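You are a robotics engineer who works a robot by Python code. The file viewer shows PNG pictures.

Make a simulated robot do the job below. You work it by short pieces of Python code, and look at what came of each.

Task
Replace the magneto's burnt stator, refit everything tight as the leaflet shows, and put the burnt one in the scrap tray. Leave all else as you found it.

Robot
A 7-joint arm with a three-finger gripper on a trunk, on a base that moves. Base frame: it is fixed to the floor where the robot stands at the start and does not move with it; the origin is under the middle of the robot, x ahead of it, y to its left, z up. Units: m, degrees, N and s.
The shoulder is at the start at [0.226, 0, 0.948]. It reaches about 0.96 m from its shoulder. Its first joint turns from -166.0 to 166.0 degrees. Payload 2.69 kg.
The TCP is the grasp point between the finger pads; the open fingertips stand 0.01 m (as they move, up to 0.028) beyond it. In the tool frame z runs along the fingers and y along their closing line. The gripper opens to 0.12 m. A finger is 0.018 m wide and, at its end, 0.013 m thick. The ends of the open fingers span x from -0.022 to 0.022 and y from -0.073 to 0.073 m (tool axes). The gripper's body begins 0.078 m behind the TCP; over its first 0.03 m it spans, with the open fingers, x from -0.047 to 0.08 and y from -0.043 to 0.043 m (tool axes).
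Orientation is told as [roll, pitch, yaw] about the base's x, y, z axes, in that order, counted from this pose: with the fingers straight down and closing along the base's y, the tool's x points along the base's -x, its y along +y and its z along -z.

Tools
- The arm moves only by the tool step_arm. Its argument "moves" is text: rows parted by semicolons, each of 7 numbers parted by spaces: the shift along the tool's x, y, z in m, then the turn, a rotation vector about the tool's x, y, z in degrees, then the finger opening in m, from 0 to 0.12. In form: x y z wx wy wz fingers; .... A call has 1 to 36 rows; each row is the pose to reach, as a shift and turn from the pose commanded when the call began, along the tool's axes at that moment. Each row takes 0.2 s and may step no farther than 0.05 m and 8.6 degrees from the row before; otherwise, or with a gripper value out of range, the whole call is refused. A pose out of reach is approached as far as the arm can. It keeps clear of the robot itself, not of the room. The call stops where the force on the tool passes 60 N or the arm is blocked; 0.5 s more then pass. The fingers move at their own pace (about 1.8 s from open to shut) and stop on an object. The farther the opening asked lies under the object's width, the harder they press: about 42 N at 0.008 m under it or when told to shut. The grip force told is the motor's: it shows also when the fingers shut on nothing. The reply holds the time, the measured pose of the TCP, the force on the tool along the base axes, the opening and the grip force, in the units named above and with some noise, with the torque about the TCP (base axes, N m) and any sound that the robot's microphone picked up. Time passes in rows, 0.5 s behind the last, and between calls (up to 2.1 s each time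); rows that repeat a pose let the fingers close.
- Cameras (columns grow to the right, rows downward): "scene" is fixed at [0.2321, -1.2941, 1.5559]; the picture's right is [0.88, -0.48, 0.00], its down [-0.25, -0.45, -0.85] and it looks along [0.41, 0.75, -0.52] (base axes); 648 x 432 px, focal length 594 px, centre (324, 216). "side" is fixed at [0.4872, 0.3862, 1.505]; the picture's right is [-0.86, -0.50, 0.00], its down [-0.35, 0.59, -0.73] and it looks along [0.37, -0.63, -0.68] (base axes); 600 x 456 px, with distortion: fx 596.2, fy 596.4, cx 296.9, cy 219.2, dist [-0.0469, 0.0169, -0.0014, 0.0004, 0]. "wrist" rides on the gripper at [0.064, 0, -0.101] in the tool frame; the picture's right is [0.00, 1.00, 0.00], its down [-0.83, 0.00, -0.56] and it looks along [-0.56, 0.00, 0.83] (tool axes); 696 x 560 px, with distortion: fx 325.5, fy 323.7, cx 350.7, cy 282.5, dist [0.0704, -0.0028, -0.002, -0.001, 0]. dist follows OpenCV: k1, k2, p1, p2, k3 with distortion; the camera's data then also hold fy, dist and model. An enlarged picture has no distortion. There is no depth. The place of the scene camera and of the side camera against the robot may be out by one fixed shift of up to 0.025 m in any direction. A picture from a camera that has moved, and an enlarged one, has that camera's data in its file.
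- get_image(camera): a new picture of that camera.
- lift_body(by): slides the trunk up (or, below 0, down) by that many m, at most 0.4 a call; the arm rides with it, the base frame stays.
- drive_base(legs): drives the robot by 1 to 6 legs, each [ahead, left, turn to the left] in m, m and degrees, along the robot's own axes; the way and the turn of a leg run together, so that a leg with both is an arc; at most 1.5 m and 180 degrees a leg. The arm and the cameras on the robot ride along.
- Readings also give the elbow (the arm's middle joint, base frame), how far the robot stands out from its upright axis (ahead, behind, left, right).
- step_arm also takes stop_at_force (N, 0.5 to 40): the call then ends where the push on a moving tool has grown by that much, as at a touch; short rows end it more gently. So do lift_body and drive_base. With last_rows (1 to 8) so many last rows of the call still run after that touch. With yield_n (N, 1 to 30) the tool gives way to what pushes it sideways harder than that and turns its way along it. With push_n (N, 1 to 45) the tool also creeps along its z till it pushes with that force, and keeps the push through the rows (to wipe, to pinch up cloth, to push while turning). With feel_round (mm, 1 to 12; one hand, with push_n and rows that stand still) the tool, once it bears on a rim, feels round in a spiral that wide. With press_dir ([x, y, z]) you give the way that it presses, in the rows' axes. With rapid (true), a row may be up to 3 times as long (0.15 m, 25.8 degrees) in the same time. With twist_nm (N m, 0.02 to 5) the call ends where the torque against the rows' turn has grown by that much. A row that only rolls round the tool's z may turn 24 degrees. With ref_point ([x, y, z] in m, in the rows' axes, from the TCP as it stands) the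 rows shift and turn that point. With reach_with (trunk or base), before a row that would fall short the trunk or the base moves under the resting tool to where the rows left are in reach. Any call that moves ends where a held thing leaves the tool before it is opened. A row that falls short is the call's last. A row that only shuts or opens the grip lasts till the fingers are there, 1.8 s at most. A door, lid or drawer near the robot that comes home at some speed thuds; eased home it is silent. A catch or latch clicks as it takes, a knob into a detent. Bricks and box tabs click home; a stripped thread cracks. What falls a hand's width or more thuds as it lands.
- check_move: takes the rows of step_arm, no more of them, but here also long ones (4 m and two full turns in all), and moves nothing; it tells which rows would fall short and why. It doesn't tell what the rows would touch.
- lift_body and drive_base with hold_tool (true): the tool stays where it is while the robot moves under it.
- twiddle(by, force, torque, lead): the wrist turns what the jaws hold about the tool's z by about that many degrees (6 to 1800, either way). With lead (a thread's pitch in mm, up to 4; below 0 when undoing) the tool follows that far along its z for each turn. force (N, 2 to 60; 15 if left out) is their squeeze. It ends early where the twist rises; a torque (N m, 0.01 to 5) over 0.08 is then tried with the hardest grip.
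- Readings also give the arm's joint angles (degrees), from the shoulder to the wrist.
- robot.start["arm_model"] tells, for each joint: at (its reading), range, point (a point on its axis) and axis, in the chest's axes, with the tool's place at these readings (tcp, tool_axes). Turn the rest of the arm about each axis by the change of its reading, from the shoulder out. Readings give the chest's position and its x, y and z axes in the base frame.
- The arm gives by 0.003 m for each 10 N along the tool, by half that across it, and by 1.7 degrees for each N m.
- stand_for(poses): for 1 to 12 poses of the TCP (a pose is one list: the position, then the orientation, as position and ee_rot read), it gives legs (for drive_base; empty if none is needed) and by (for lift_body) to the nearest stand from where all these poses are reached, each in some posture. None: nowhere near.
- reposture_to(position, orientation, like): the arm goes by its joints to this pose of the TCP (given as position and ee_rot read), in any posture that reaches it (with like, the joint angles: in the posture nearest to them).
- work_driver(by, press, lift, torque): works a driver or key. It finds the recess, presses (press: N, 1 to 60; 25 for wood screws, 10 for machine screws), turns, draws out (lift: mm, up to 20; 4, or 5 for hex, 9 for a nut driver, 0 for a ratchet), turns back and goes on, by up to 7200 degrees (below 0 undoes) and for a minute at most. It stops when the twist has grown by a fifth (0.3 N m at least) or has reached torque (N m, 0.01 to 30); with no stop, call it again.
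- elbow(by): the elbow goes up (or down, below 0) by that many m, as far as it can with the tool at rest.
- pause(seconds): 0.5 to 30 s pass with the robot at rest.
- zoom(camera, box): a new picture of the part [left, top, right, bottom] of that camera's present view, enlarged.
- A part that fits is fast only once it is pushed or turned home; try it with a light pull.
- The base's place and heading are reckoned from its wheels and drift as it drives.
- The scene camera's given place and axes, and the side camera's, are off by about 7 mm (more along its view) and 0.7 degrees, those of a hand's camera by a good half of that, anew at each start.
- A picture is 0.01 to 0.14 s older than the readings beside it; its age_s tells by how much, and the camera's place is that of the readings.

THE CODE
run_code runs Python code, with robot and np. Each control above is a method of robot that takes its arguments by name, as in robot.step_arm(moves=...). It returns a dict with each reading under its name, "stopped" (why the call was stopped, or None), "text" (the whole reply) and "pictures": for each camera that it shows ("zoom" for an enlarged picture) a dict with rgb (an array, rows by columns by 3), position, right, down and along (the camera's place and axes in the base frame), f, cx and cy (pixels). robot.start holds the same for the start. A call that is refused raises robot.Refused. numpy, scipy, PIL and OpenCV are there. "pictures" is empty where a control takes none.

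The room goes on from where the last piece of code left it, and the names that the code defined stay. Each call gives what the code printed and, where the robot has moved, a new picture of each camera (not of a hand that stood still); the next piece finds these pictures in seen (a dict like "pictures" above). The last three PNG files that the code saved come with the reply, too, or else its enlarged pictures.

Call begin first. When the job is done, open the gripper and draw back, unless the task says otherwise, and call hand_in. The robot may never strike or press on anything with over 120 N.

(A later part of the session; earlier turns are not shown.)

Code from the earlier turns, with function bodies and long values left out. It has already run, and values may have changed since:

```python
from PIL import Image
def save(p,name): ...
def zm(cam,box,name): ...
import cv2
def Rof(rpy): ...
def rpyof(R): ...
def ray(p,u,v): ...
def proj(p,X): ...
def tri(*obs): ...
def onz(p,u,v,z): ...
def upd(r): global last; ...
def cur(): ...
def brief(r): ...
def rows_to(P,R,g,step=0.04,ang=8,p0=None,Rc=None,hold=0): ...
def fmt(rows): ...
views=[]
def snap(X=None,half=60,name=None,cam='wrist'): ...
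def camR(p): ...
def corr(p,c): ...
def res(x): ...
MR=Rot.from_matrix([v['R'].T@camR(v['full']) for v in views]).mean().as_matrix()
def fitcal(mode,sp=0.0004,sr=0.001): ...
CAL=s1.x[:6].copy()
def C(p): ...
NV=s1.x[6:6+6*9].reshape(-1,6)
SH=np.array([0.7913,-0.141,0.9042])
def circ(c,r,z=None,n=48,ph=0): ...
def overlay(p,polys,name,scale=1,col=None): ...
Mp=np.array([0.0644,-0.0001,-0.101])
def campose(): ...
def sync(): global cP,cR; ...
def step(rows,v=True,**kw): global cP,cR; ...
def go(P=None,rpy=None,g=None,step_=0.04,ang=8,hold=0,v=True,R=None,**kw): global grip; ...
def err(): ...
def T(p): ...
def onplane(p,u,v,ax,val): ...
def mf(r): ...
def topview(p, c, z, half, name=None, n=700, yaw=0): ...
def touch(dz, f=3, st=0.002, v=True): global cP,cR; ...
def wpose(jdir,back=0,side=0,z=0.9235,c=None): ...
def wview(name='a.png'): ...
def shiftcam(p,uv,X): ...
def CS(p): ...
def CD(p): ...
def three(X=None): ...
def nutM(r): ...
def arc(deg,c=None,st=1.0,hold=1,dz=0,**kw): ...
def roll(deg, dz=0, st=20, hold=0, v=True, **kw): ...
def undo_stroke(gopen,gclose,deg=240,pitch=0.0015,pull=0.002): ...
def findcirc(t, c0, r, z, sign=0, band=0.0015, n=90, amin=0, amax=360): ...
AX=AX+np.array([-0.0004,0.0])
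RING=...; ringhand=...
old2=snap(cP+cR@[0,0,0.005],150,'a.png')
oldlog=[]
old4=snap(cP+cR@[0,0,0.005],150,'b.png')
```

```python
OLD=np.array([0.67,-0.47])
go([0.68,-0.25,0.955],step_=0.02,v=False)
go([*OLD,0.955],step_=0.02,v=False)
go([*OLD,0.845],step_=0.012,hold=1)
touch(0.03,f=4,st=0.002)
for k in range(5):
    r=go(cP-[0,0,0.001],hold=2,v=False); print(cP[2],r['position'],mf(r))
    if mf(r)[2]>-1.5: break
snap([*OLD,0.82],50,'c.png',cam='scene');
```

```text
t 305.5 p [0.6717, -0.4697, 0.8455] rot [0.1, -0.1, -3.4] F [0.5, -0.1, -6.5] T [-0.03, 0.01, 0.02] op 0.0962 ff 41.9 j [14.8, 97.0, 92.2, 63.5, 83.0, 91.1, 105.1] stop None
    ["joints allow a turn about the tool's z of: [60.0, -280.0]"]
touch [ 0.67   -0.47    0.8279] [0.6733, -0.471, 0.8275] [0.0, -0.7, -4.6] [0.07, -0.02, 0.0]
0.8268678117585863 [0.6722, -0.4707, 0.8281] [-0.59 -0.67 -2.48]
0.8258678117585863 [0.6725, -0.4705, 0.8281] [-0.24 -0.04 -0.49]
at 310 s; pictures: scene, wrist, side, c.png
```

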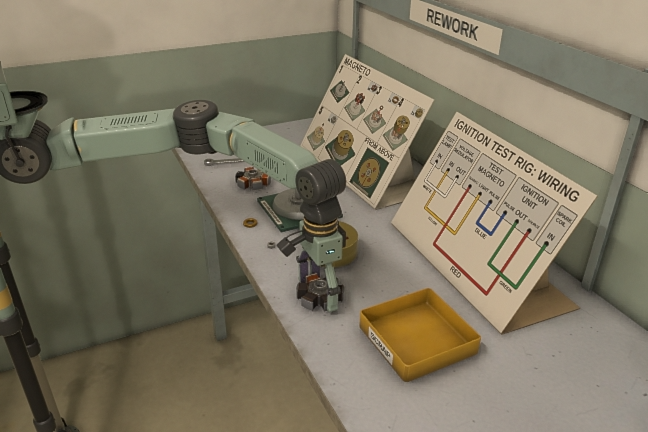

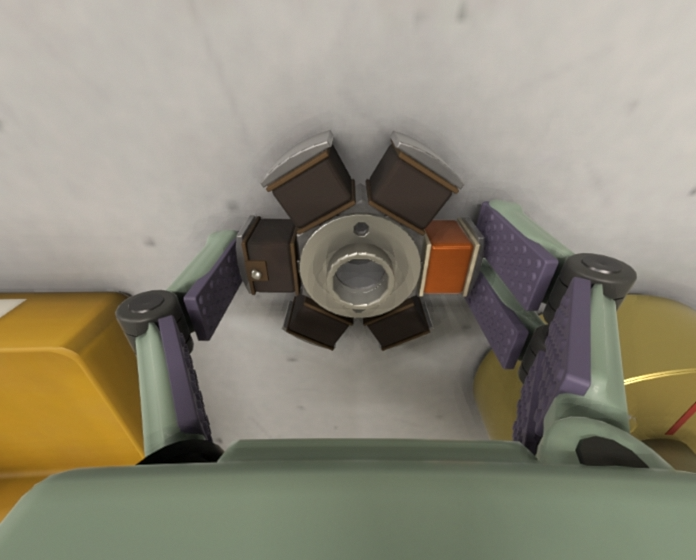

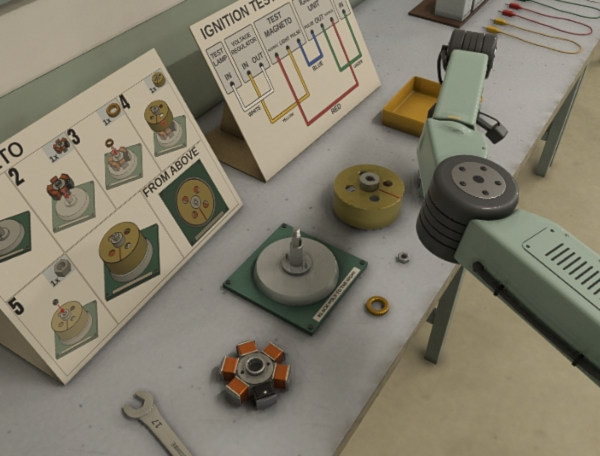

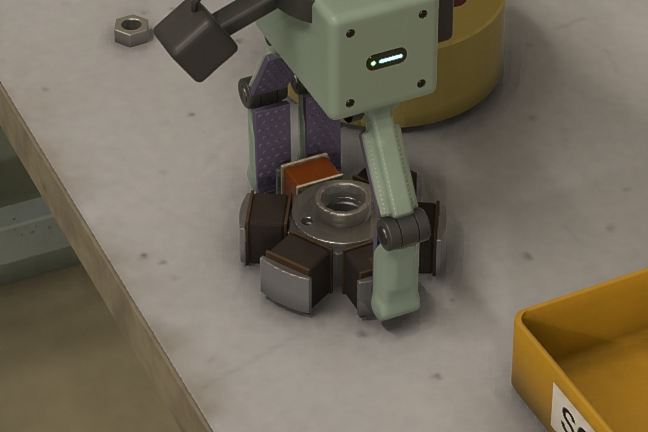

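```python
go(g=0.113,hold=1,v=False)
OLDPLACE=(cP.copy(),cR.copy())
go([cP[0],cP[1],0.96],step_=0.025,v=False)
go([0.70,-0.14,0.97],[0,0,0],v=False)
go([0.745,0.04,0.96],g=0.118,v=False)
go([0.745,0.04,0.90],hold=2)
NS=[snap([0.745,0.04,0.825],125,'a.png')]
topview(C(NS[0]['full']),[0.745,0.04],0.8255,0.06,'b.png',n=801);
```

```text
t 317.9 p [0.7454, 0.0387, 0.899] rot [0.1, 0.2, 0.1] F [0.4, -0.4, -0.4] T [-0.01, 0.01, 0.01] op 0.1182 ff 0.0 j [-53.3, 98.5, 82.1, 96.7, 80.6, 96.8, 135.4] stop None
    ['mean force: [0.78, -0.04, -0.9]', "joints allow a turn about the tool's z of: [30.0, -310.0]"]
at 318 s; pictures: scene, wrist, side, a.png, b.png
```

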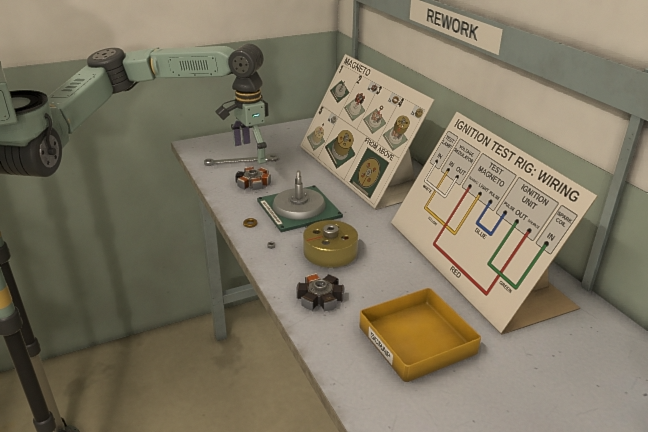

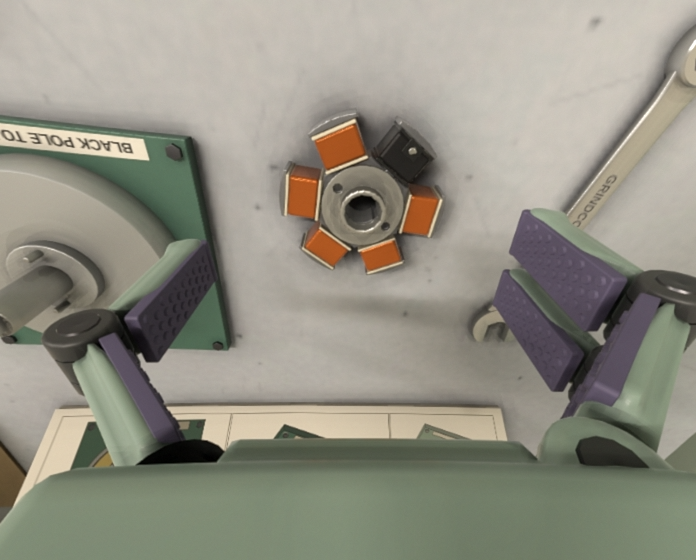

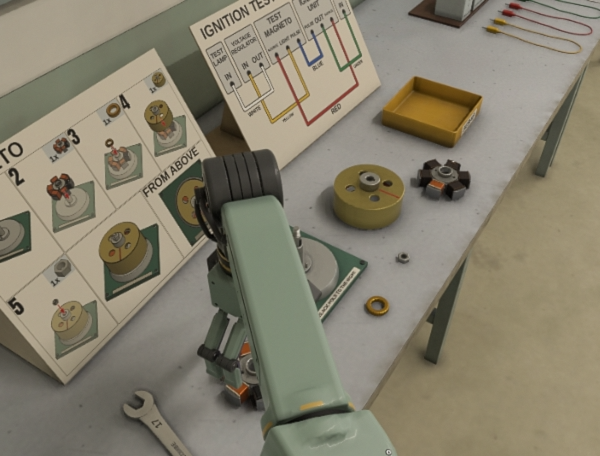

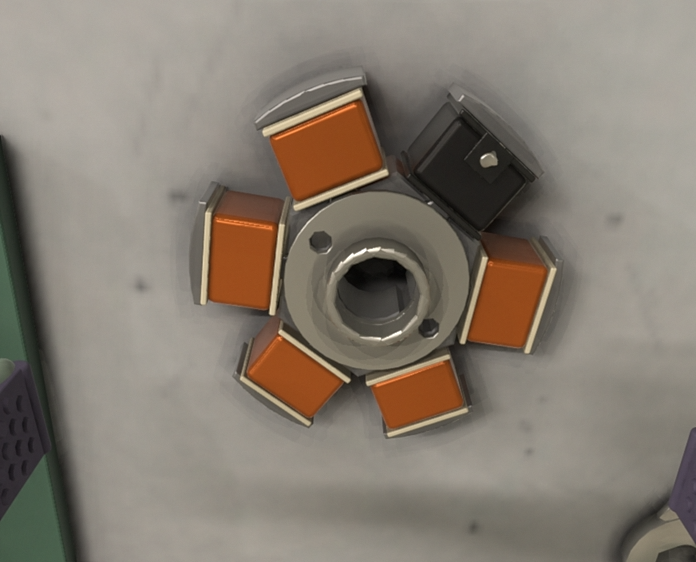

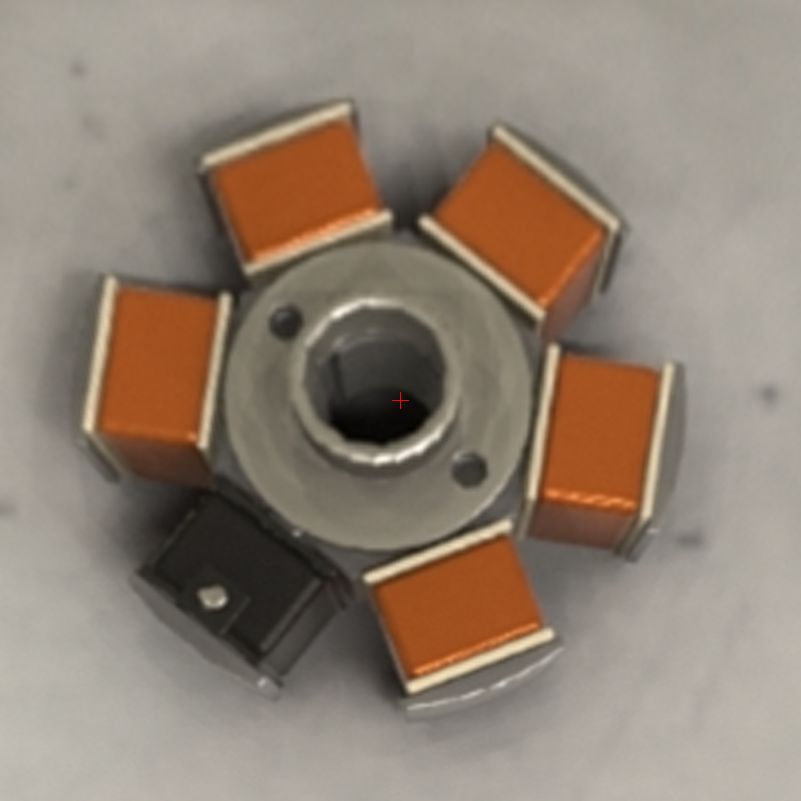

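```python
NEW=np.array([0.7457,0.0433])
go([*NEW,0.90],v=False)
roll(231.2,st=20,v=False)
go([*NEW,0.86],step_=0.012,hold=2); err()
a=snap(cP+cR@[0,0,0.033],140,'a.png'); t=T(a['zoom'])
print(findcirc(t,[0,0],0.0232,0.86-0.8255,amin=-80,amax=80))
to=T(old4['zoom']); print('old',findcirc(to,[0,0],0.0232,0.8585-0.856,amin=-80,amax=80))
```

```text
t 322.6 p [0.747, 0.0427, 0.858] rot [-0.1, 0.2, -128.6] F [0.6, 0.4, -0.3] T [-0.04, -0.01, 0.02] op 0.1182 ff 0.1 j [-53.6, 108.2, 96.1, 97.7, 72.7, 81.9, -93.2] stop None
    ['mean force: [0.19, 0.02, -0.09]', "joints allow a turn about the tool's z of: [260.0, -80.0]"]
cam-cmd mm [ 1.4 -0.5 -0.6] read-cmd [ 1.3 -0.6 -2. ] cam rpy [  -0.07    0.12 -128.64] cmd rpy [   0.     0.  -128.8]
(array([0.0003, 0.    , 0.0231]), 0.8222222222222222)
old (array([0.001 , 0.0002, 0.0232]), 0.9666666666666667)
at 323 s; pictures: scene, wrist, side, a.png
```

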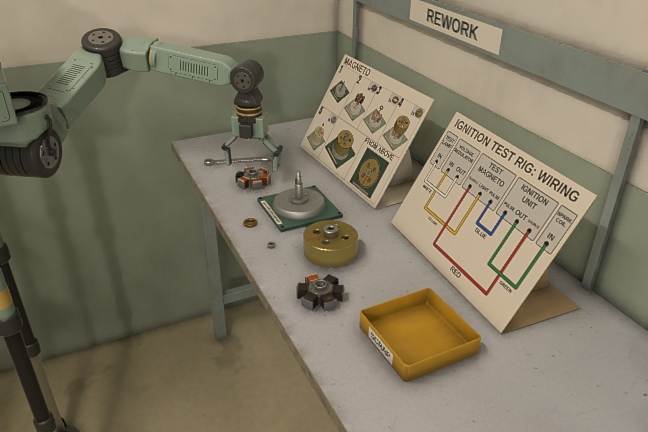

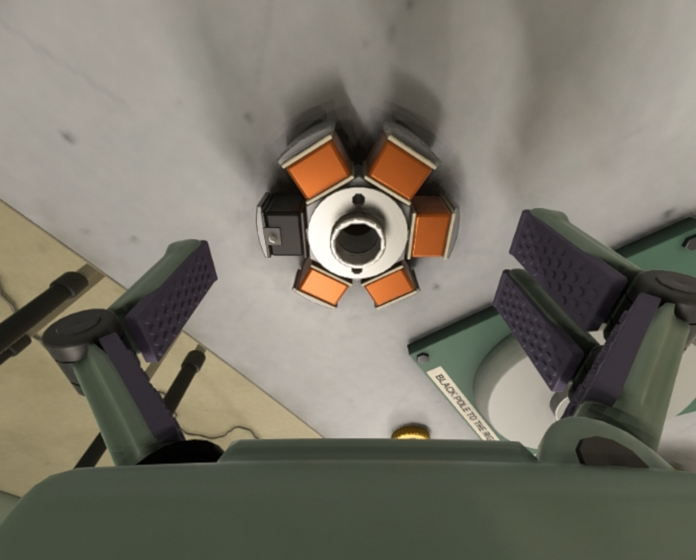

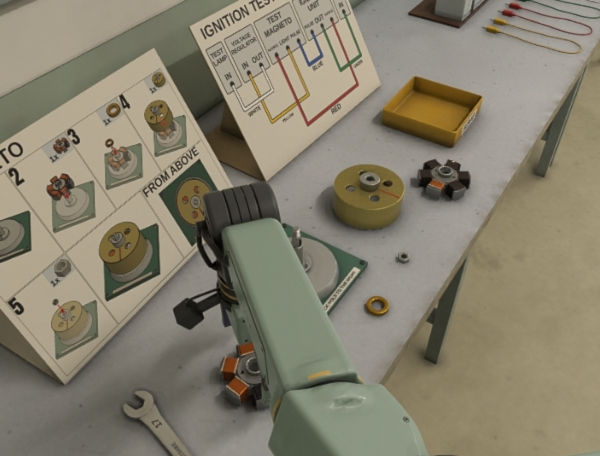

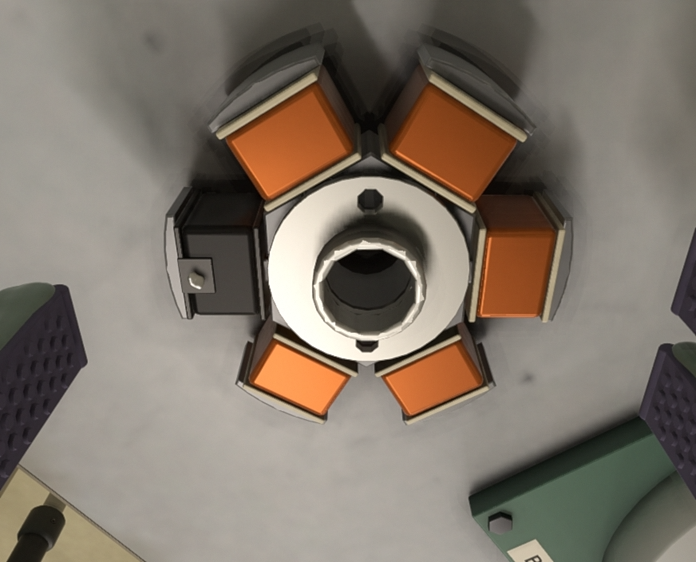

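```python
h1,h2=onplane(t,370,200,2,0.0345),onplane(t,367,344,2,0.0345); print(h1,h2,np.degrees(np.arctan2(*(h1-h2)[[1,0]])))
h1,h2=onplane(to,378,213,2,0.0025),onplane(to,373,368,2,0.0025); print('old',h1,h2,np.degrees(np.arctan2(*(h1-h2)[[1,0]])))
r=go([*NEW,0.8285],step_=0.004,stop_at_force=4)
go(g=0.082,hold=3)
new1=snap(cP+cR@[0,0,0.005],150,'a.png')
go(cP+[0,0,0.03],step_=0.005,hold=2)
new2=snap(cP+cR@[0,0,0.005],150,'b.png')
tn=T(new2['zoom']); print(findcirc(tn,[0,0],0.0232,0.0025,amin=-80,amax=80))
A_=np.asarray(old4['full']['rgb']).astype(float);B_=np.asarray(new2['full']['rgb']).astype(float)
im=np.stack([A_.mean(2),B_.mean(2),B_.mean(2)],-1)[110:370,210:510]
Image.fromarray(im.astype(np.uint8)).resize((900,780),Image.BICUBIC).save('c.png')
```

```text
[0.0183 0.0001 0.0345] [-0.018   0.      0.0345] 0.039083105166814645
old [0.0189 0.0003 0.0025] [-0.0181  0.0001  0.0025] 0.3245209562524915
t 324.6 p [0.7465, 0.0434, 0.828] rot [-0.1, 0.1, -128.6] F [0.0, -0.8, -0.7] T [0.01, -0.01, 0.02] op 0.1182 ff 0.0 j [-53.4, 106.1, 98.7, 98.4, 75.1, 79.4, -93.8] stop None
    ["joints allow a turn about the tool's z of: [260.0, -80.0]"]
t 326.3 p [0.7464, 0.0436, 0.8283] rot [-0.1, 0.1, -128.6] F [-1.8, 0.9, 1.3] T [-0.03, -0.01, 0.02] op 0.096 ff 42.2 j [-53.4, 106.1, 98.7, 98.4, 75.1, 79.4, -93.8] stop None
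    ['mean force: [0.07, -0.03, 0.53]', "joints allow a turn about the tool's z of: [260.0, -80.0]"]
t 328.0 p [0.7473, 0.0435, 0.8575] rot [-0.2, 0.1, -128.6] F [0.1, -0.2, -5.6] T [-0.01, -0.01, -0.01] op 0.096 ff 41.6 j [-53.7, 108.2, 96.3, 97.7, 72.6, 81.7, -93.1] stop None
    ['mean force: [0.0, 0.36, -5.99]', "joints allow a turn about the tool's z of: [260.0, -80.0]"]
(array([0.0003, 0.0003, 0.0228]), 0.8333333333333334)
at 328 s; pictures: scene, wrist, side, a.png, b.png, c.png
```

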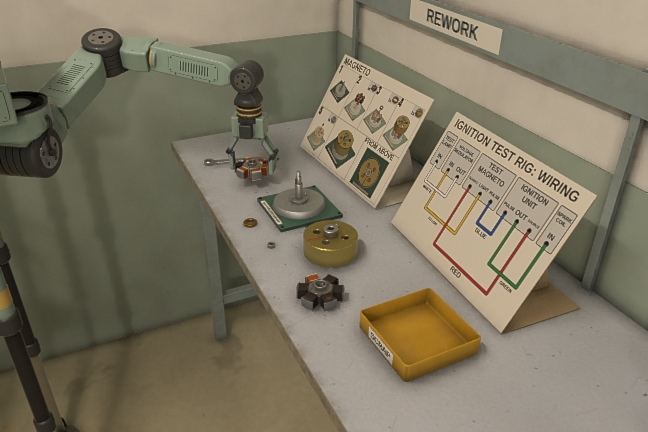

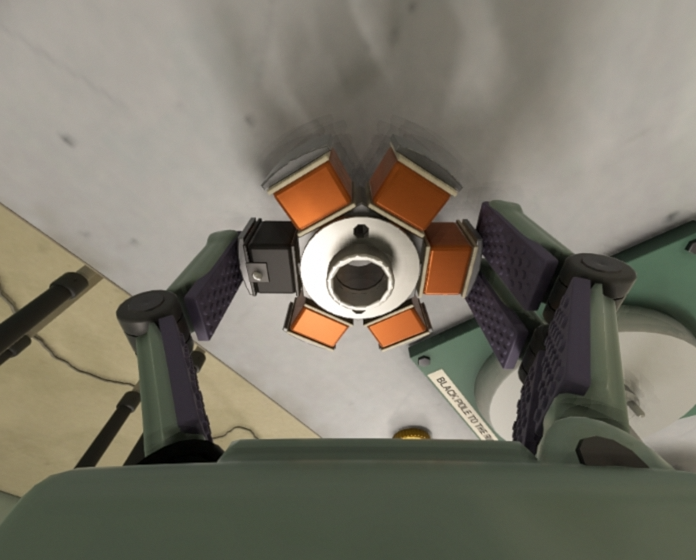

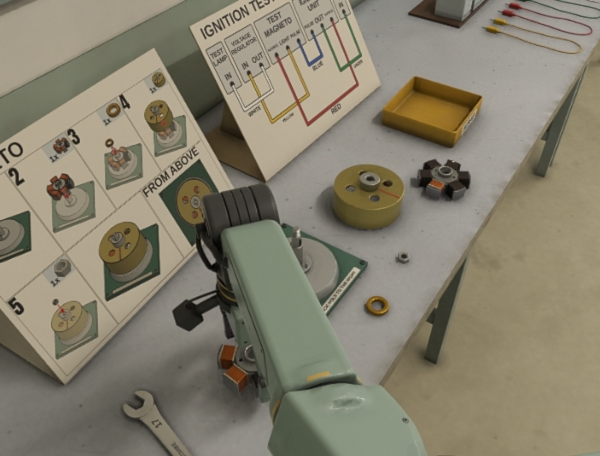

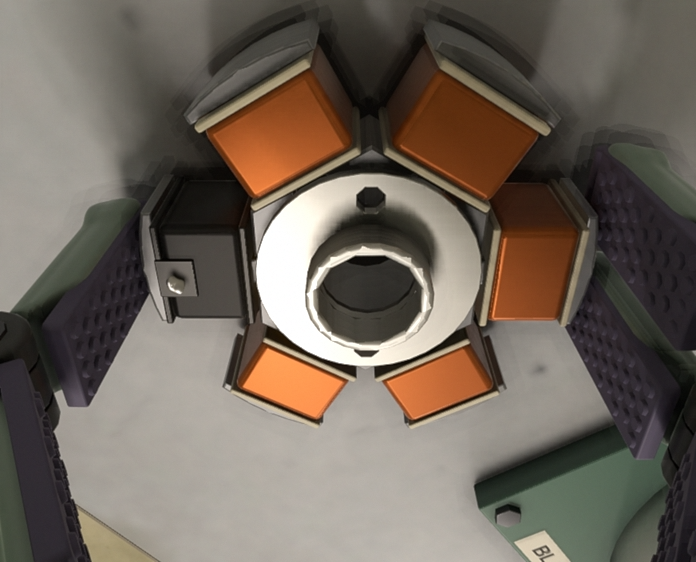

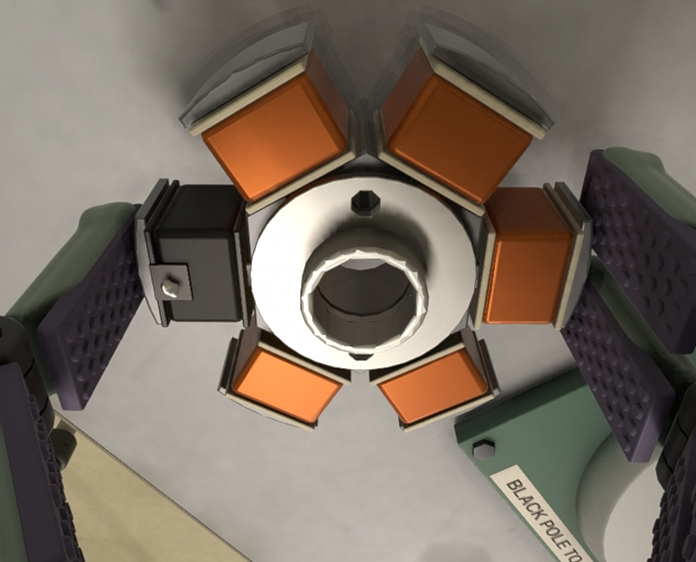

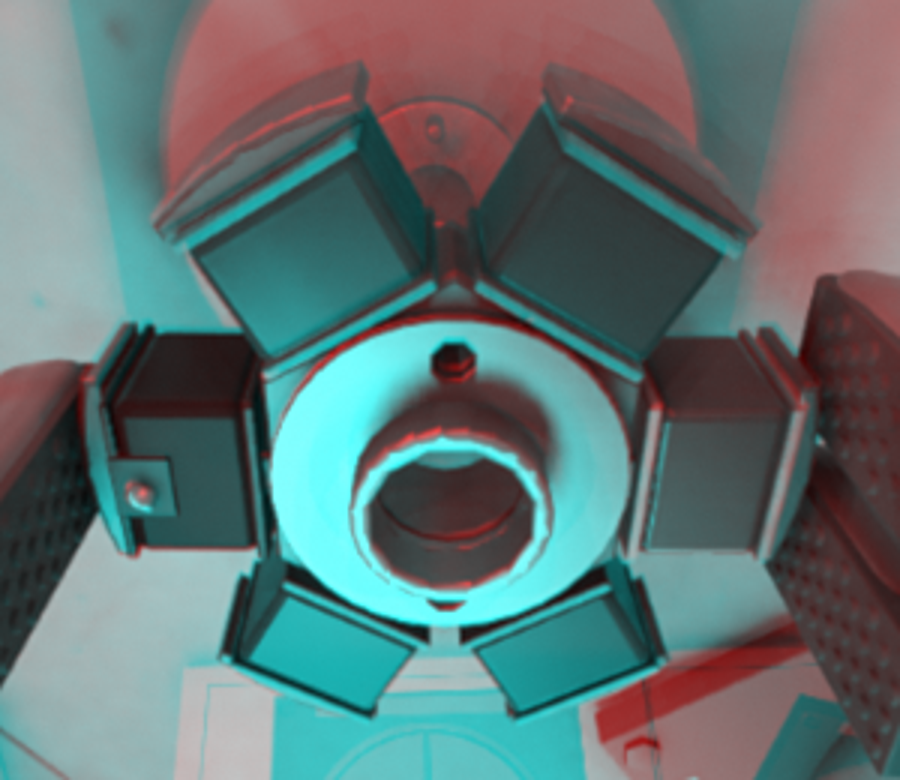

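```python
go([*NEW,0.96],step_=0.02,v=False)
roll(-234.7,st=15,v=False)
go([*AX,0.96],[0,0,-3.5],step_=0.02,v=False)
go([*AX,0.948],step_=0.006,hold=2)
def rect(p,z=0.8075):
    xs=np.arange(0.733,0.703,-0.00025); ys=np.arange(-0.05,-0.225,-0.00025)
    A,B=np.meshgrid(xs,ys,indexing='ij'); A=A+(B+0.137)*np.tan(np.radians(3.5))
    uv=proj(p,np.stack([A,B,np.full_like(A,z)],-1).reshape(-1,3)).reshape(*A.shape,2).astype(np.float32)
    im=cv2.remap(np.asarray(p['rgb']).astype(np.float32).mean(2),uv[...,0],uv[...,1],cv2.INTER_CUBIC)
    return im
REF=rect(corr(views[0]['full'],CAL+NV[0]))
def locate(p=None,v=True):
    if p is None: p=robot.get_image(camera='wrist')['pictures']['wrist']
    q=C(p); im=rect(q)
    M=np.float32([[1,0,0],[0,1,0]])
    cc,M=cv2.findTransformECC(REF,im,M,cv2.MOTION_AFFINE,(3,200,1e-6),None,7)
    c=np.array([REF.shape[1]/2,REF.shape[0]/2,1]); d=M@c-c[:2]
    e=np.array([-d[1],-d[0]])*0.00025  # plate appears shifted by e -> camera truly at -e
    R=camR(p)@MR.T; P=np.array(p['position'])-R@Mp
    P[:2]-=e; H=q['position'][2]-0.8075
    dz=H*(1/M[0,0]-1); P[2]+=dz
    yaw=rpyof(R)[2]+np.degrees(M[1,0])
    if v: print('cc %.3f'%cc,'TCP',P,'rel axis mm',((P[:2]-SH[:2])*1000).round(2),'e',(e*1000).round(2),'dz %.1f'%(dz*1000),'rpy',rpyof(R).round(2),'yaw %.2f'%yaw)
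    return P
for i in (4,5): locate(views[i]['full'])
print('old'); locate(old2['full'])
for c_,s_ in oldlog: locate(s_['full'])
print('now'); locate()
Image.fromarray(np.vstack([REF,rect(C(snap()['full']))]).clip(0,255).astype(np.uint8)).save('a.png')
snap(SH,35,'c.png',cam='scene');
```

```text
t 337.2 p [0.789, -0.1399, 0.9477] rot [-0.1, -0.1, -3.4] F [-0.7, 0.5, -5.9] T [0.01, 0.02, -0.01] op 0.096 ff 41.7 j [-26.6, 103.4, 82.5, 78.6, 78.2, 99.6, 129.5] stop None
    ['mean force: [0.13, 0.17, -6.39]', "joints allow a turn about the tool's z of: [40.0, -310.0]"]
cc 0.801 TCP [ 0.795  -0.1421  0.9304] rel axis mm [ 3.7  -1.12] e [0.71 0.35] dz 0.1 rpy [-0.28 -0.01 -0.35] yaw -1.51
cc 0.918 TCP [ 0.7408 -0.12    1.0295] rel axis mm [-50.5   20.97] e [-0.7  -0.54] dz 1.1 rpy [ -0.02  -0.12 -19.84] yaw -19.67
old
cc 0.400 TCP [ 0.7923 -0.1413  0.8572] rel axis mm [ 1.04 -0.31] e [ 0.07 -0.24] dz -0.8 rpy [ 0.15 -0.28 -3.28] yaw -3.05
cc 0.752 TCP [ 0.7913 -0.1412  0.8828] rel axis mm [-0.01 -0.22] e [ 0.8  -0.13] dz 1.3 rpy [ 0.13 -0.11 -3.35] yaw -3.14
cc 0.836 TCP [ 0.7916 -0.1411  0.8936] rel axis mm [ 0.34 -0.12] e [0.11 0.19] dz 0.4 rpy [ 0.07 -0.19 -3.23] yaw -3.11
cc 0.917 TCP [ 0.7918 -0.1413  0.9057] rel axis mm [ 0.5  -0.27] e [0.28 0.12] dz 0.5 rpy [ 0.26 -0.26 -3.36] yaw -3.11
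cc 0.948 TCP [ 0.7923 -0.1412  0.9153] rel axis mm [ 1.03 -0.2 ] e [0.41 0.12] dz 0.6 rpy [ 0.3  -0.18 -3.37] yaw -3.10
cc 0.964 TCP [ 0.7926 -0.1402  0.9253] rel axis mm [1.27 0.76] e [ 0.12 -1.12] dz 0.6 rpy [ 0.09 -0.22 -3.3 ] yaw -3.04
cc 0.943 TCP [ 0.7923 -0.1402  0.9354] rel axis mm [1.04 0.81] e [-0.31 -1.07] dz 1.1 rpy [ 0.27 -0.17 -3.22] yaw -2.94
cc 0.933 TCP [ 0.7919 -0.1406  0.9453] rel axis mm [0.62 0.44] e [-1.05  0.11] dz 0.2 rpy [ 0.16 -0.2  -3.21] yaw -3.17
cc 0.878 TCP [ 0.7925 -0.1409  0.9551] rel axis mm [1.19 0.11] e [0.82 1.54] dz 0.6 rpy [ 0.2  -0.22 -3.28] yaw -3.20
now
cc 0.934 TCP [ 0.7912 -0.1403  0.9475] rel axis mm [-0.15  0.74] e [-0.94 -0.11] dz 0.5 rpy [-0.14 -0.02 -3.4 ] yaw -3.31
at 337 s; pictures: scene, wrist, side, a.png, c.png
```

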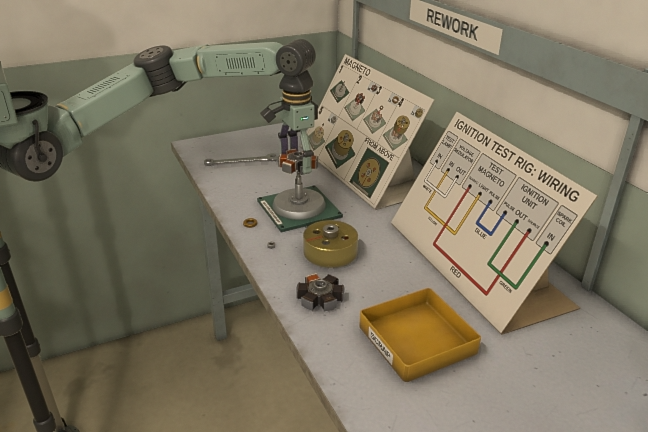

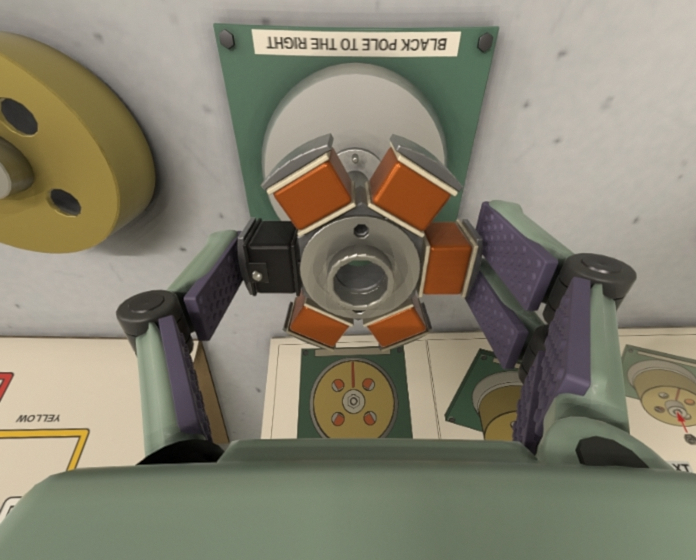

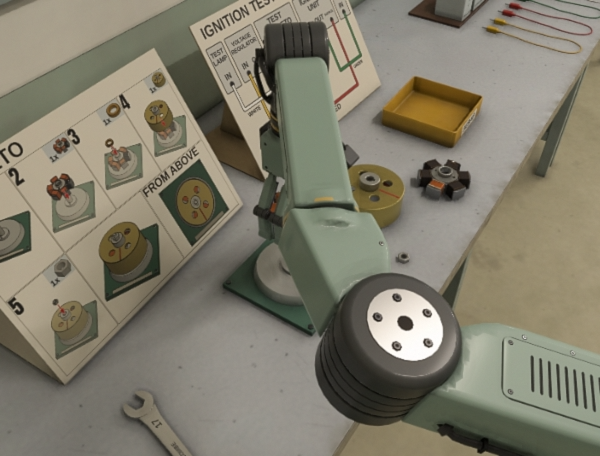

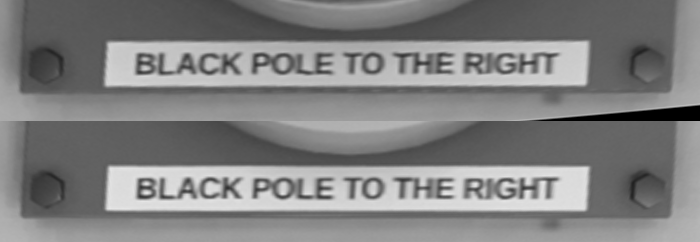

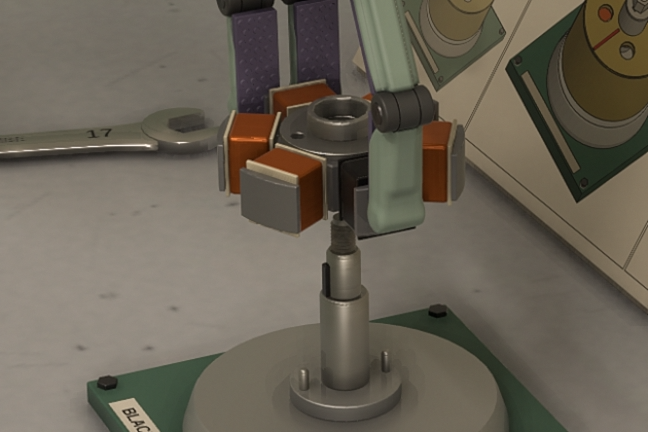

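```python
def center(target,tol=0.0003,n=3):
    for k in range(n):
        P=locate(); e=SH[:2]+np.array(target)-P[:2]
        if np.linalg.norm(e)<tol: break
        go(cP+[*e,0],hold=1,v=False)
go(cP+[0,-0.001,0],v=False)
touch(0.028,f=4,st=0.003)
center([-0.0002,-0.0003])
touch(0.016,f=4,st=0.002); locate()
snap(cP+cR@[0,0,0.005],100,'a.png');snap(SH-[0,0,0.03],35,'c.png',cam='scene');
```

```text
no touch [ 0.7907 -0.1422  0.92  ] [0.792, -0.1424, 0.9201] [0.0, -0.1, -6.3] [0.0, 0.01, 0.03]
cc 0.967 TCP [ 0.7917 -0.1416  0.9196] rel axis mm [ 0.37 -0.58] e [0.16 0.02] dz -0.1 rpy [-0.04 -0.14 -3.45] yaw -3.01
cc 0.965 TCP [ 0.7916 -0.1416  0.9199] rel axis mm [ 0.33 -0.59] e [0.09 0.11] dz -0.1 rpy [-0.06 -0.13 -3.45] yaw -3.00
cc 0.909 TCP [ 0.7904 -0.1413  0.9203] rel axis mm [-0.91 -0.27] e [0.32 0.38] dz 0.6 rpy [-0.1  -0.18 -3.37] yaw -3.10
no touch [ 0.7903 -0.1417  0.904 ] [0.7921, -0.1412, 0.9034] [0.5, 0.2, -5.4] [-0.01, -0.01, -0.01]
cc 0.925 TCP [ 0.7918 -0.1415  0.9032] rel axis mm [ 0.46 -0.49] e [-0.43 -0.23] dz 0.5 rpy [-0.15 -0.02 -3.44] yaw -3.11
at 344 s; pictures: scene, wrist, side, a.png, c.png
```

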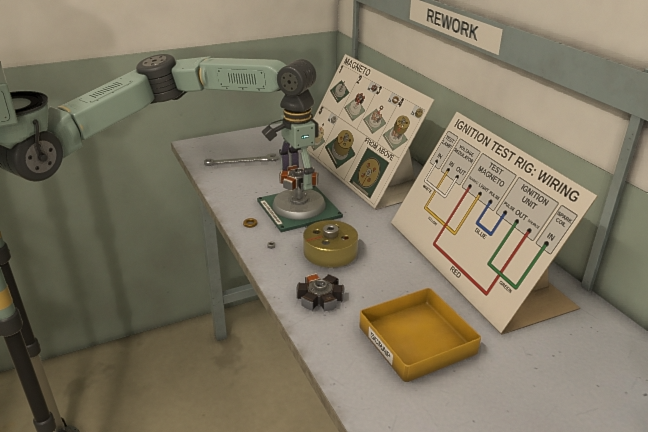

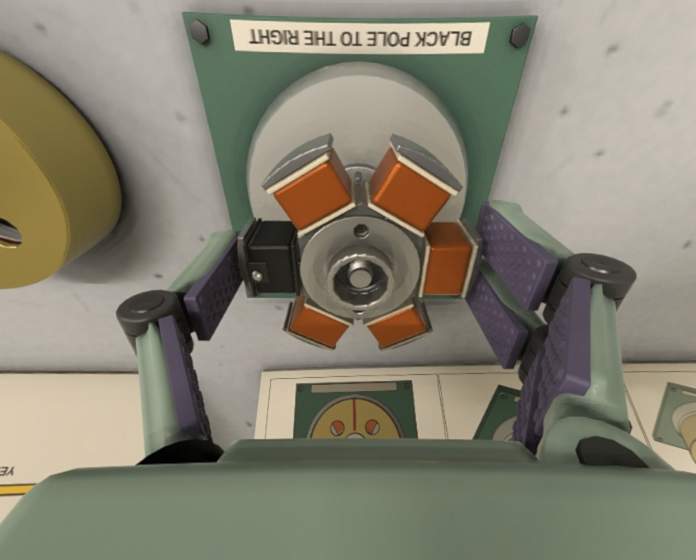

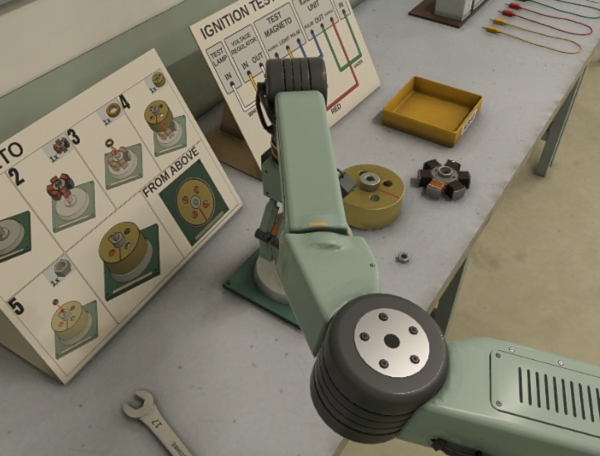

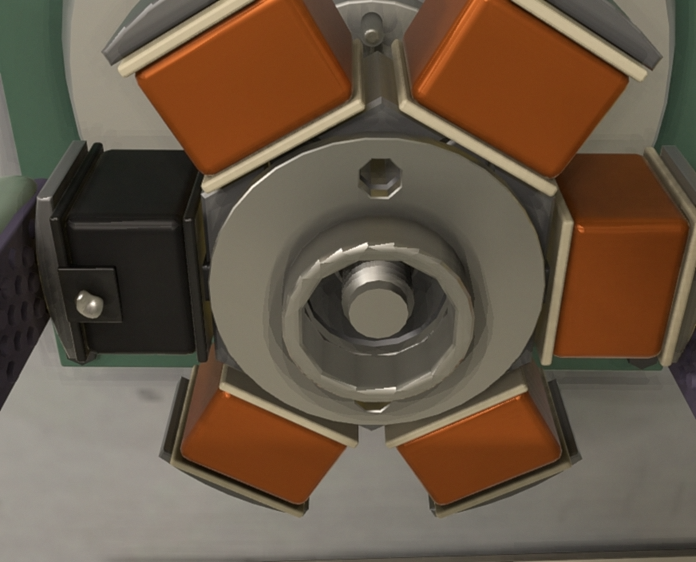

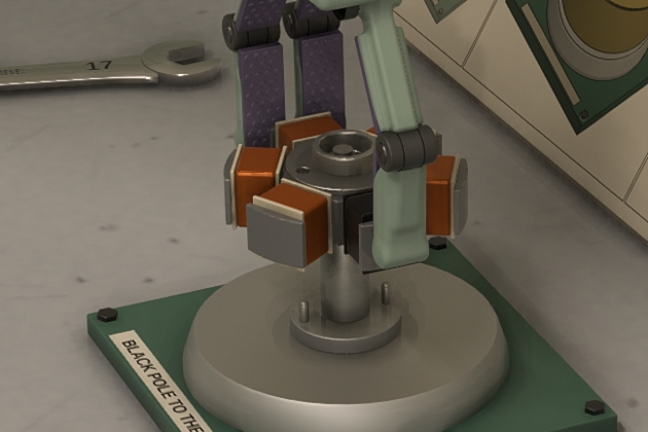

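```python
touch(0.048,f=5,st=0.002); locate()
r=go(hold=3)
snap(cP+cR@[0,0,0.005],100,'a.png');snap(SH-[0,0,0.05],35,'c.png',cam='scene');
```

```text
touch [ 0.7903 -0.1417  0.8587] [0.7921, -0.142, 0.8582] [-1.9, -1.3, -5.0] [0.05, -0.03, 0.02]
cc 0.667 TCP [ 0.7894 -0.1411  0.8593] rel axis mm [-1.85 -0.12] e [ 1.82 -0.66] dz 0.3 rpy [-0.11 -0.16 -3.36] yaw -3.07
t 350.4 p [0.7921, -0.142, 0.8582] rot [-0.1, -0.1, -3.4] F [-0.1, 0.1, -4.6] T [0.02, -0.02, -0.02] op 0.096 ff 42.2 j [-27.8, 97.0, 87.8, 83.1, 83.4, 92.8, 127.7] stop None
    ['mean force: [-1.16, -0.38, -5.15]', "joints allow a turn about the tool's z of: [40.0, -310.0]"]
at 350 s; pictures: scene, wrist, side, a.png, c.png
```

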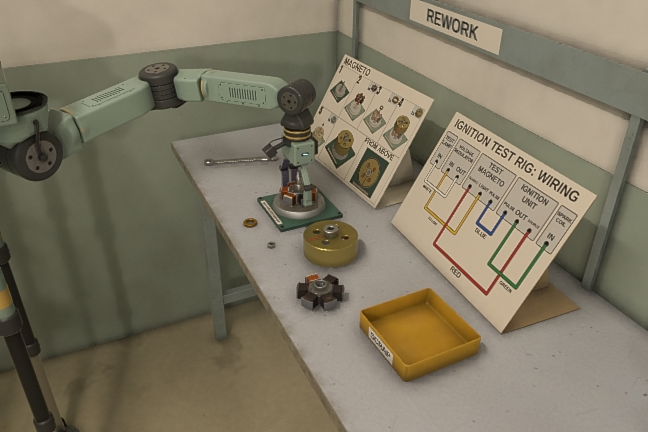

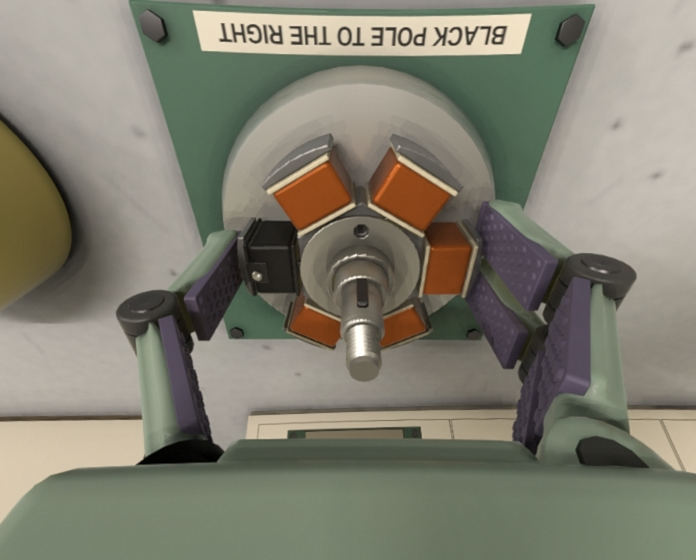

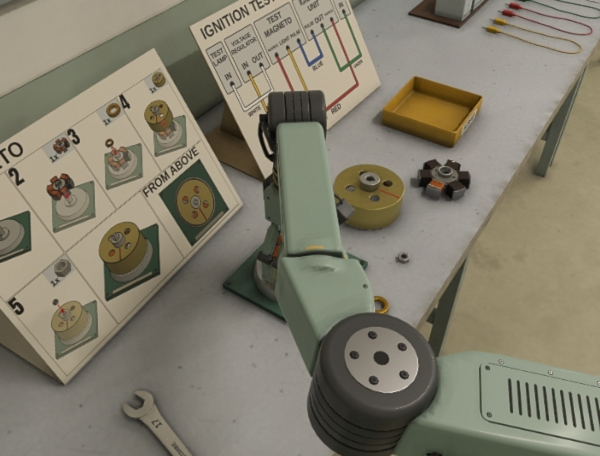

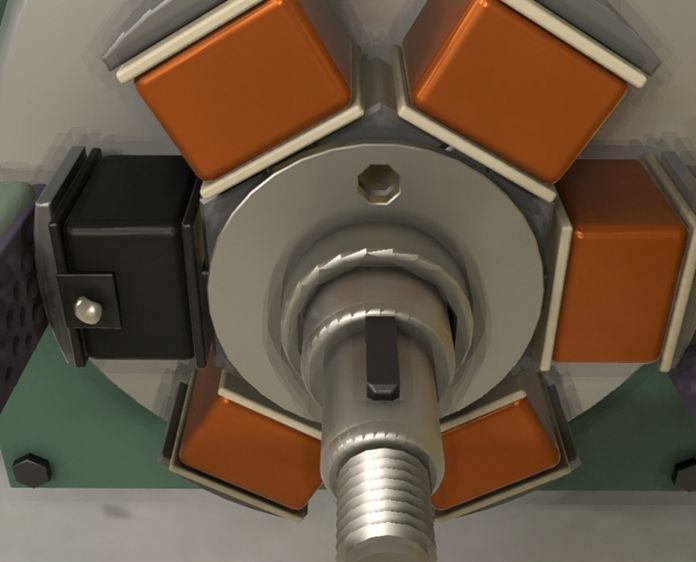

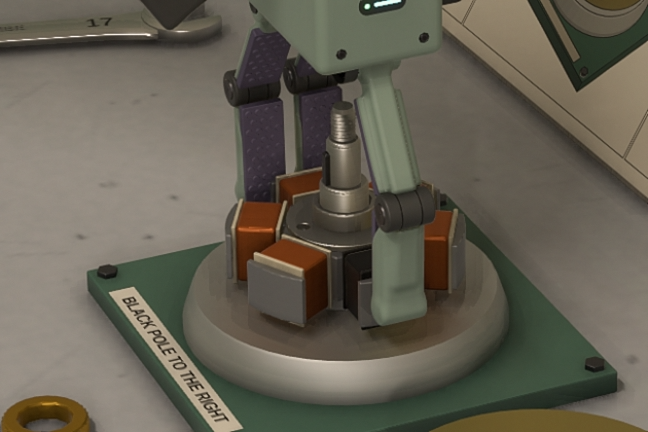

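```python
for k in range(6):
    r=go(cP-[0,0,0.0012],hold=2,v=False); print(cP[2],r['position'],mf(r))
    if mf(r)[2]>7: break
go([cP[0],cP[1],0.857],hold=1)
go(g=0.115,hold=1,v=False)
go([cP[0],cP[1],0.90],step_=0.01,hold=2,v=False)
newS=snap(SH-[0,0,0.05],125,'a.png')
go([cP[0],cP[1],0.955],step_=0.02,v=False)
snap(SH-[0,0,0.035],22,'c.png',cam='scene')
go([*RING,0.955],[0,0,0],g=0.045,v=False)
go([*RING,0.85],step_=0.03,hold=2); err()
a=snap([*RING,0.805],60,'b.png'); t=T(a['zoom']); print(findcirc(t,[0,0],0.016,0.85-0.8055,band=0.002))
```

```text
0.857474417100593 [0.7921, -0.1421, 0.8582] [-0.62 -0.24 -3.37]
0.856274417100593 [0.7921, -0.1421, 0.8582] [-0.14 -0.15 -0.04]
0.8550744171005931 [0.7921, -0.1421, 0.8582] [0.54 0.35 4.25]
0.8538744171005931 [0.792, -0.1421, 0.8582] [ 0.1  -0.19  6.48]
0.8526744171005931 [0.792, -0.1421, 0.8582] [-1.22 -1.52  7.78]
t 354.4 p [0.792, -0.1421, 0.8582] rot [0.0, -0.2, -3.4] F [-2.2, -2.0, -0.6] T [0.08, -0.02, 0.01] op 0.096 ff 41.6 j [-27.8, 97.0, 87.9, 83.2, 83.5, 92.8, 127.7] stop None
    ["joints allow a turn about the tool's z of: [40.0, -310.0]"]
t 361.6 p [0.6561, -0.1513, 0.8504] rot [0.0, 0.0, 0.0] F [0.1, -0.3, -0.2] T [0.02, 0.02, -0.01] op 0.0445 ff 0.0 j [-37.3, 98.0, 86.7, 112.3, 81.3, 90.0, 104.7] stop None
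    ['mean force: [0.43, -0.14, -0.6]', "joints allow a turn about the tool's z of: [60.0, -280.0]"]
cam-cmd mm [ 2.  -0.8 -0.6] read-cmd [ 1.1 -1.3  0.4] cam rpy [0.1  0.01 0.09] cmd rpy [-0.  0. -0.]
(array([-0.0003,  0.0016,  0.0163]), 0.43333333333333335)
at 362 s; pictures: scene, wrist, side, a.png, c.png, b.png
```

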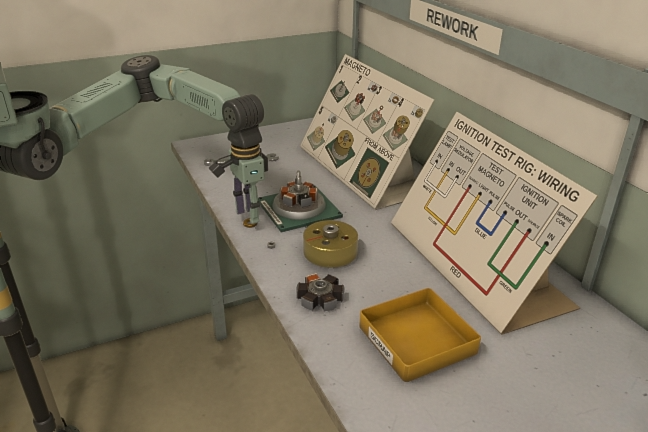

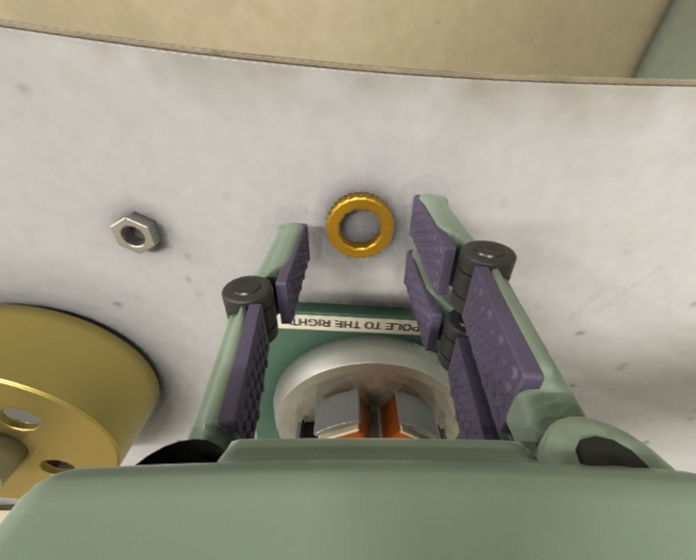

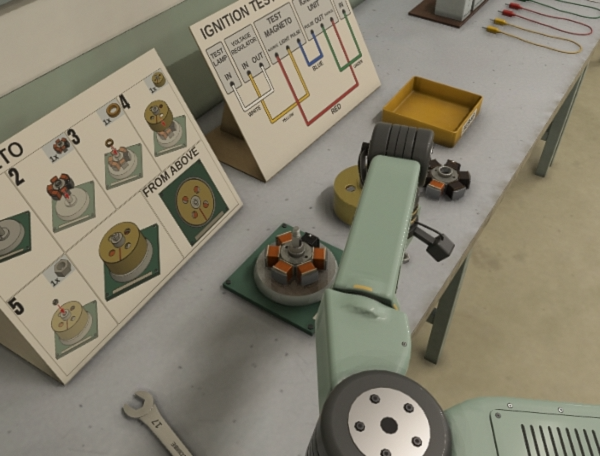

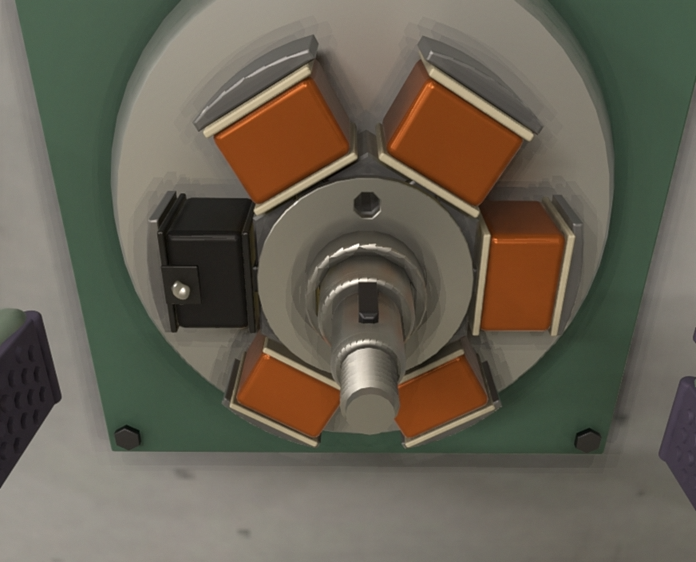

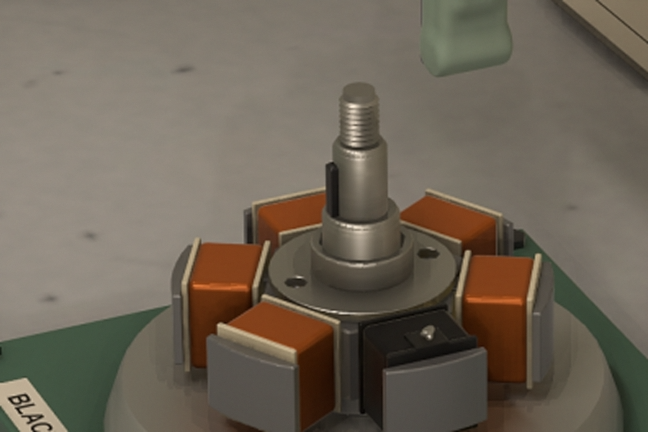

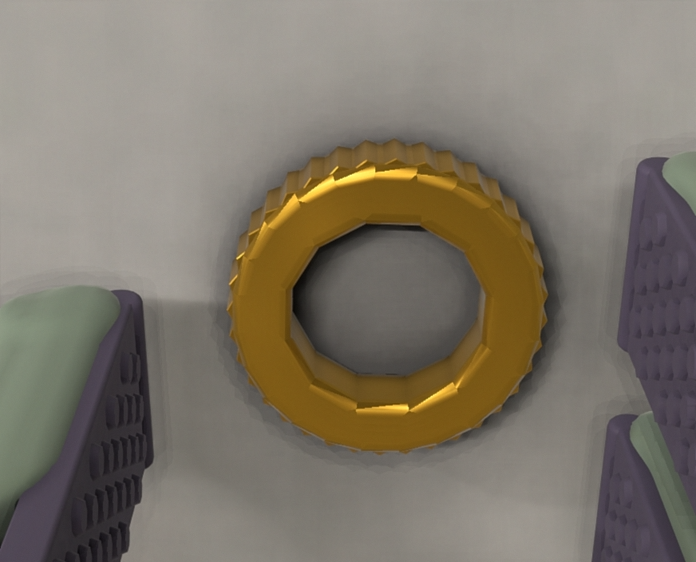

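```python
go(cP+[0,0.0012,-0.013],step_=0.005,v=False)
touch(0.014,f=2.5,st=0.001)
go(cP+[0,0,0.0009],v=False)
go(g=0.024,hold=2)
go(cP+[0,0,0.03],step_=0.008,hold=1)
rh=snap(cP+cR@[0,0,0.024],60,'a.png')
for x in (ringhand,rh): print(findcirc(T(x['zoom']),[0,0],0.016,0.022,amin=90,amax=270),findcirc(T(x['zoom']),[0,0],0.011,0.022,band=0.001))
snap(cP+cR@[0,0,0.024],20,'c.png',cam='scene')
def cmp(a,b,name,box=(300,190,420,300),s=7):
    A_=np.asarray(a['full']['rgb']).astype(float).mean(2);B_=np.asarray(b['full']['rgb']).astype(float).mean(2)
    im=np.stack([A_,B_,B_],-1)[box[1]:box[3],box[0]:box[2]]
    Image.fromarray(im.astype(np.uint8)).resize((im.shape[1]*s,im.shape[0]*s),Image.BICUBIC).save(name)
cmp(ringhand,rh,'b.png')
```

```text
touch [ 0.655  -0.1488  0.8287] [0.6567, -0.1499, 0.8286] [-1.2, -0.2, 1.2] [0.02, -0.01, -0.01]
t 367.1 p [0.6563, -0.1494, 0.8294] rot [0.1, 0.0, 0.0] F [0.7, 0.2, 2.6] T [0.03, 0.02, 0.0] op 0.0323 ff 39.8 j [-37.5, 96.7, 88.8, 112.8, 83.4, 88.6, 104.7] stop None
    ['mean force: [-0.02, 0.17, 0.78]', "joints allow a turn about the tool's z of: [60.0, -280.0]"]
t 368.3 p [0.6571, -0.1489, 0.8581] rot [0.0, -0.1, 0.1] F [-0.1, 0.4, -0.5] T [-0.03, 0.02, 0.01] op 0.0323 ff 40.2 j [-37.7, 98.8, 85.8, 112.2, 80.4, 90.6, 105.0] stop None
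    ["joints allow a turn about the tool's z of: [60.0, -280.0]"]
(array([-0.0005,  0.0007,  0.0159]), 0.6555555555555556) (array([-0.0002,  0.0007,  0.0104]), 0.6666666666666666)
(array([0.0015, 0.0006, 0.0162]), 0.6222222222222222) (array([0.0013, 0.0005, 0.0103]), 0.6777777777777778)
at 368 s; pictures: scene, wrist, side, a.png, c.png, b.png
```

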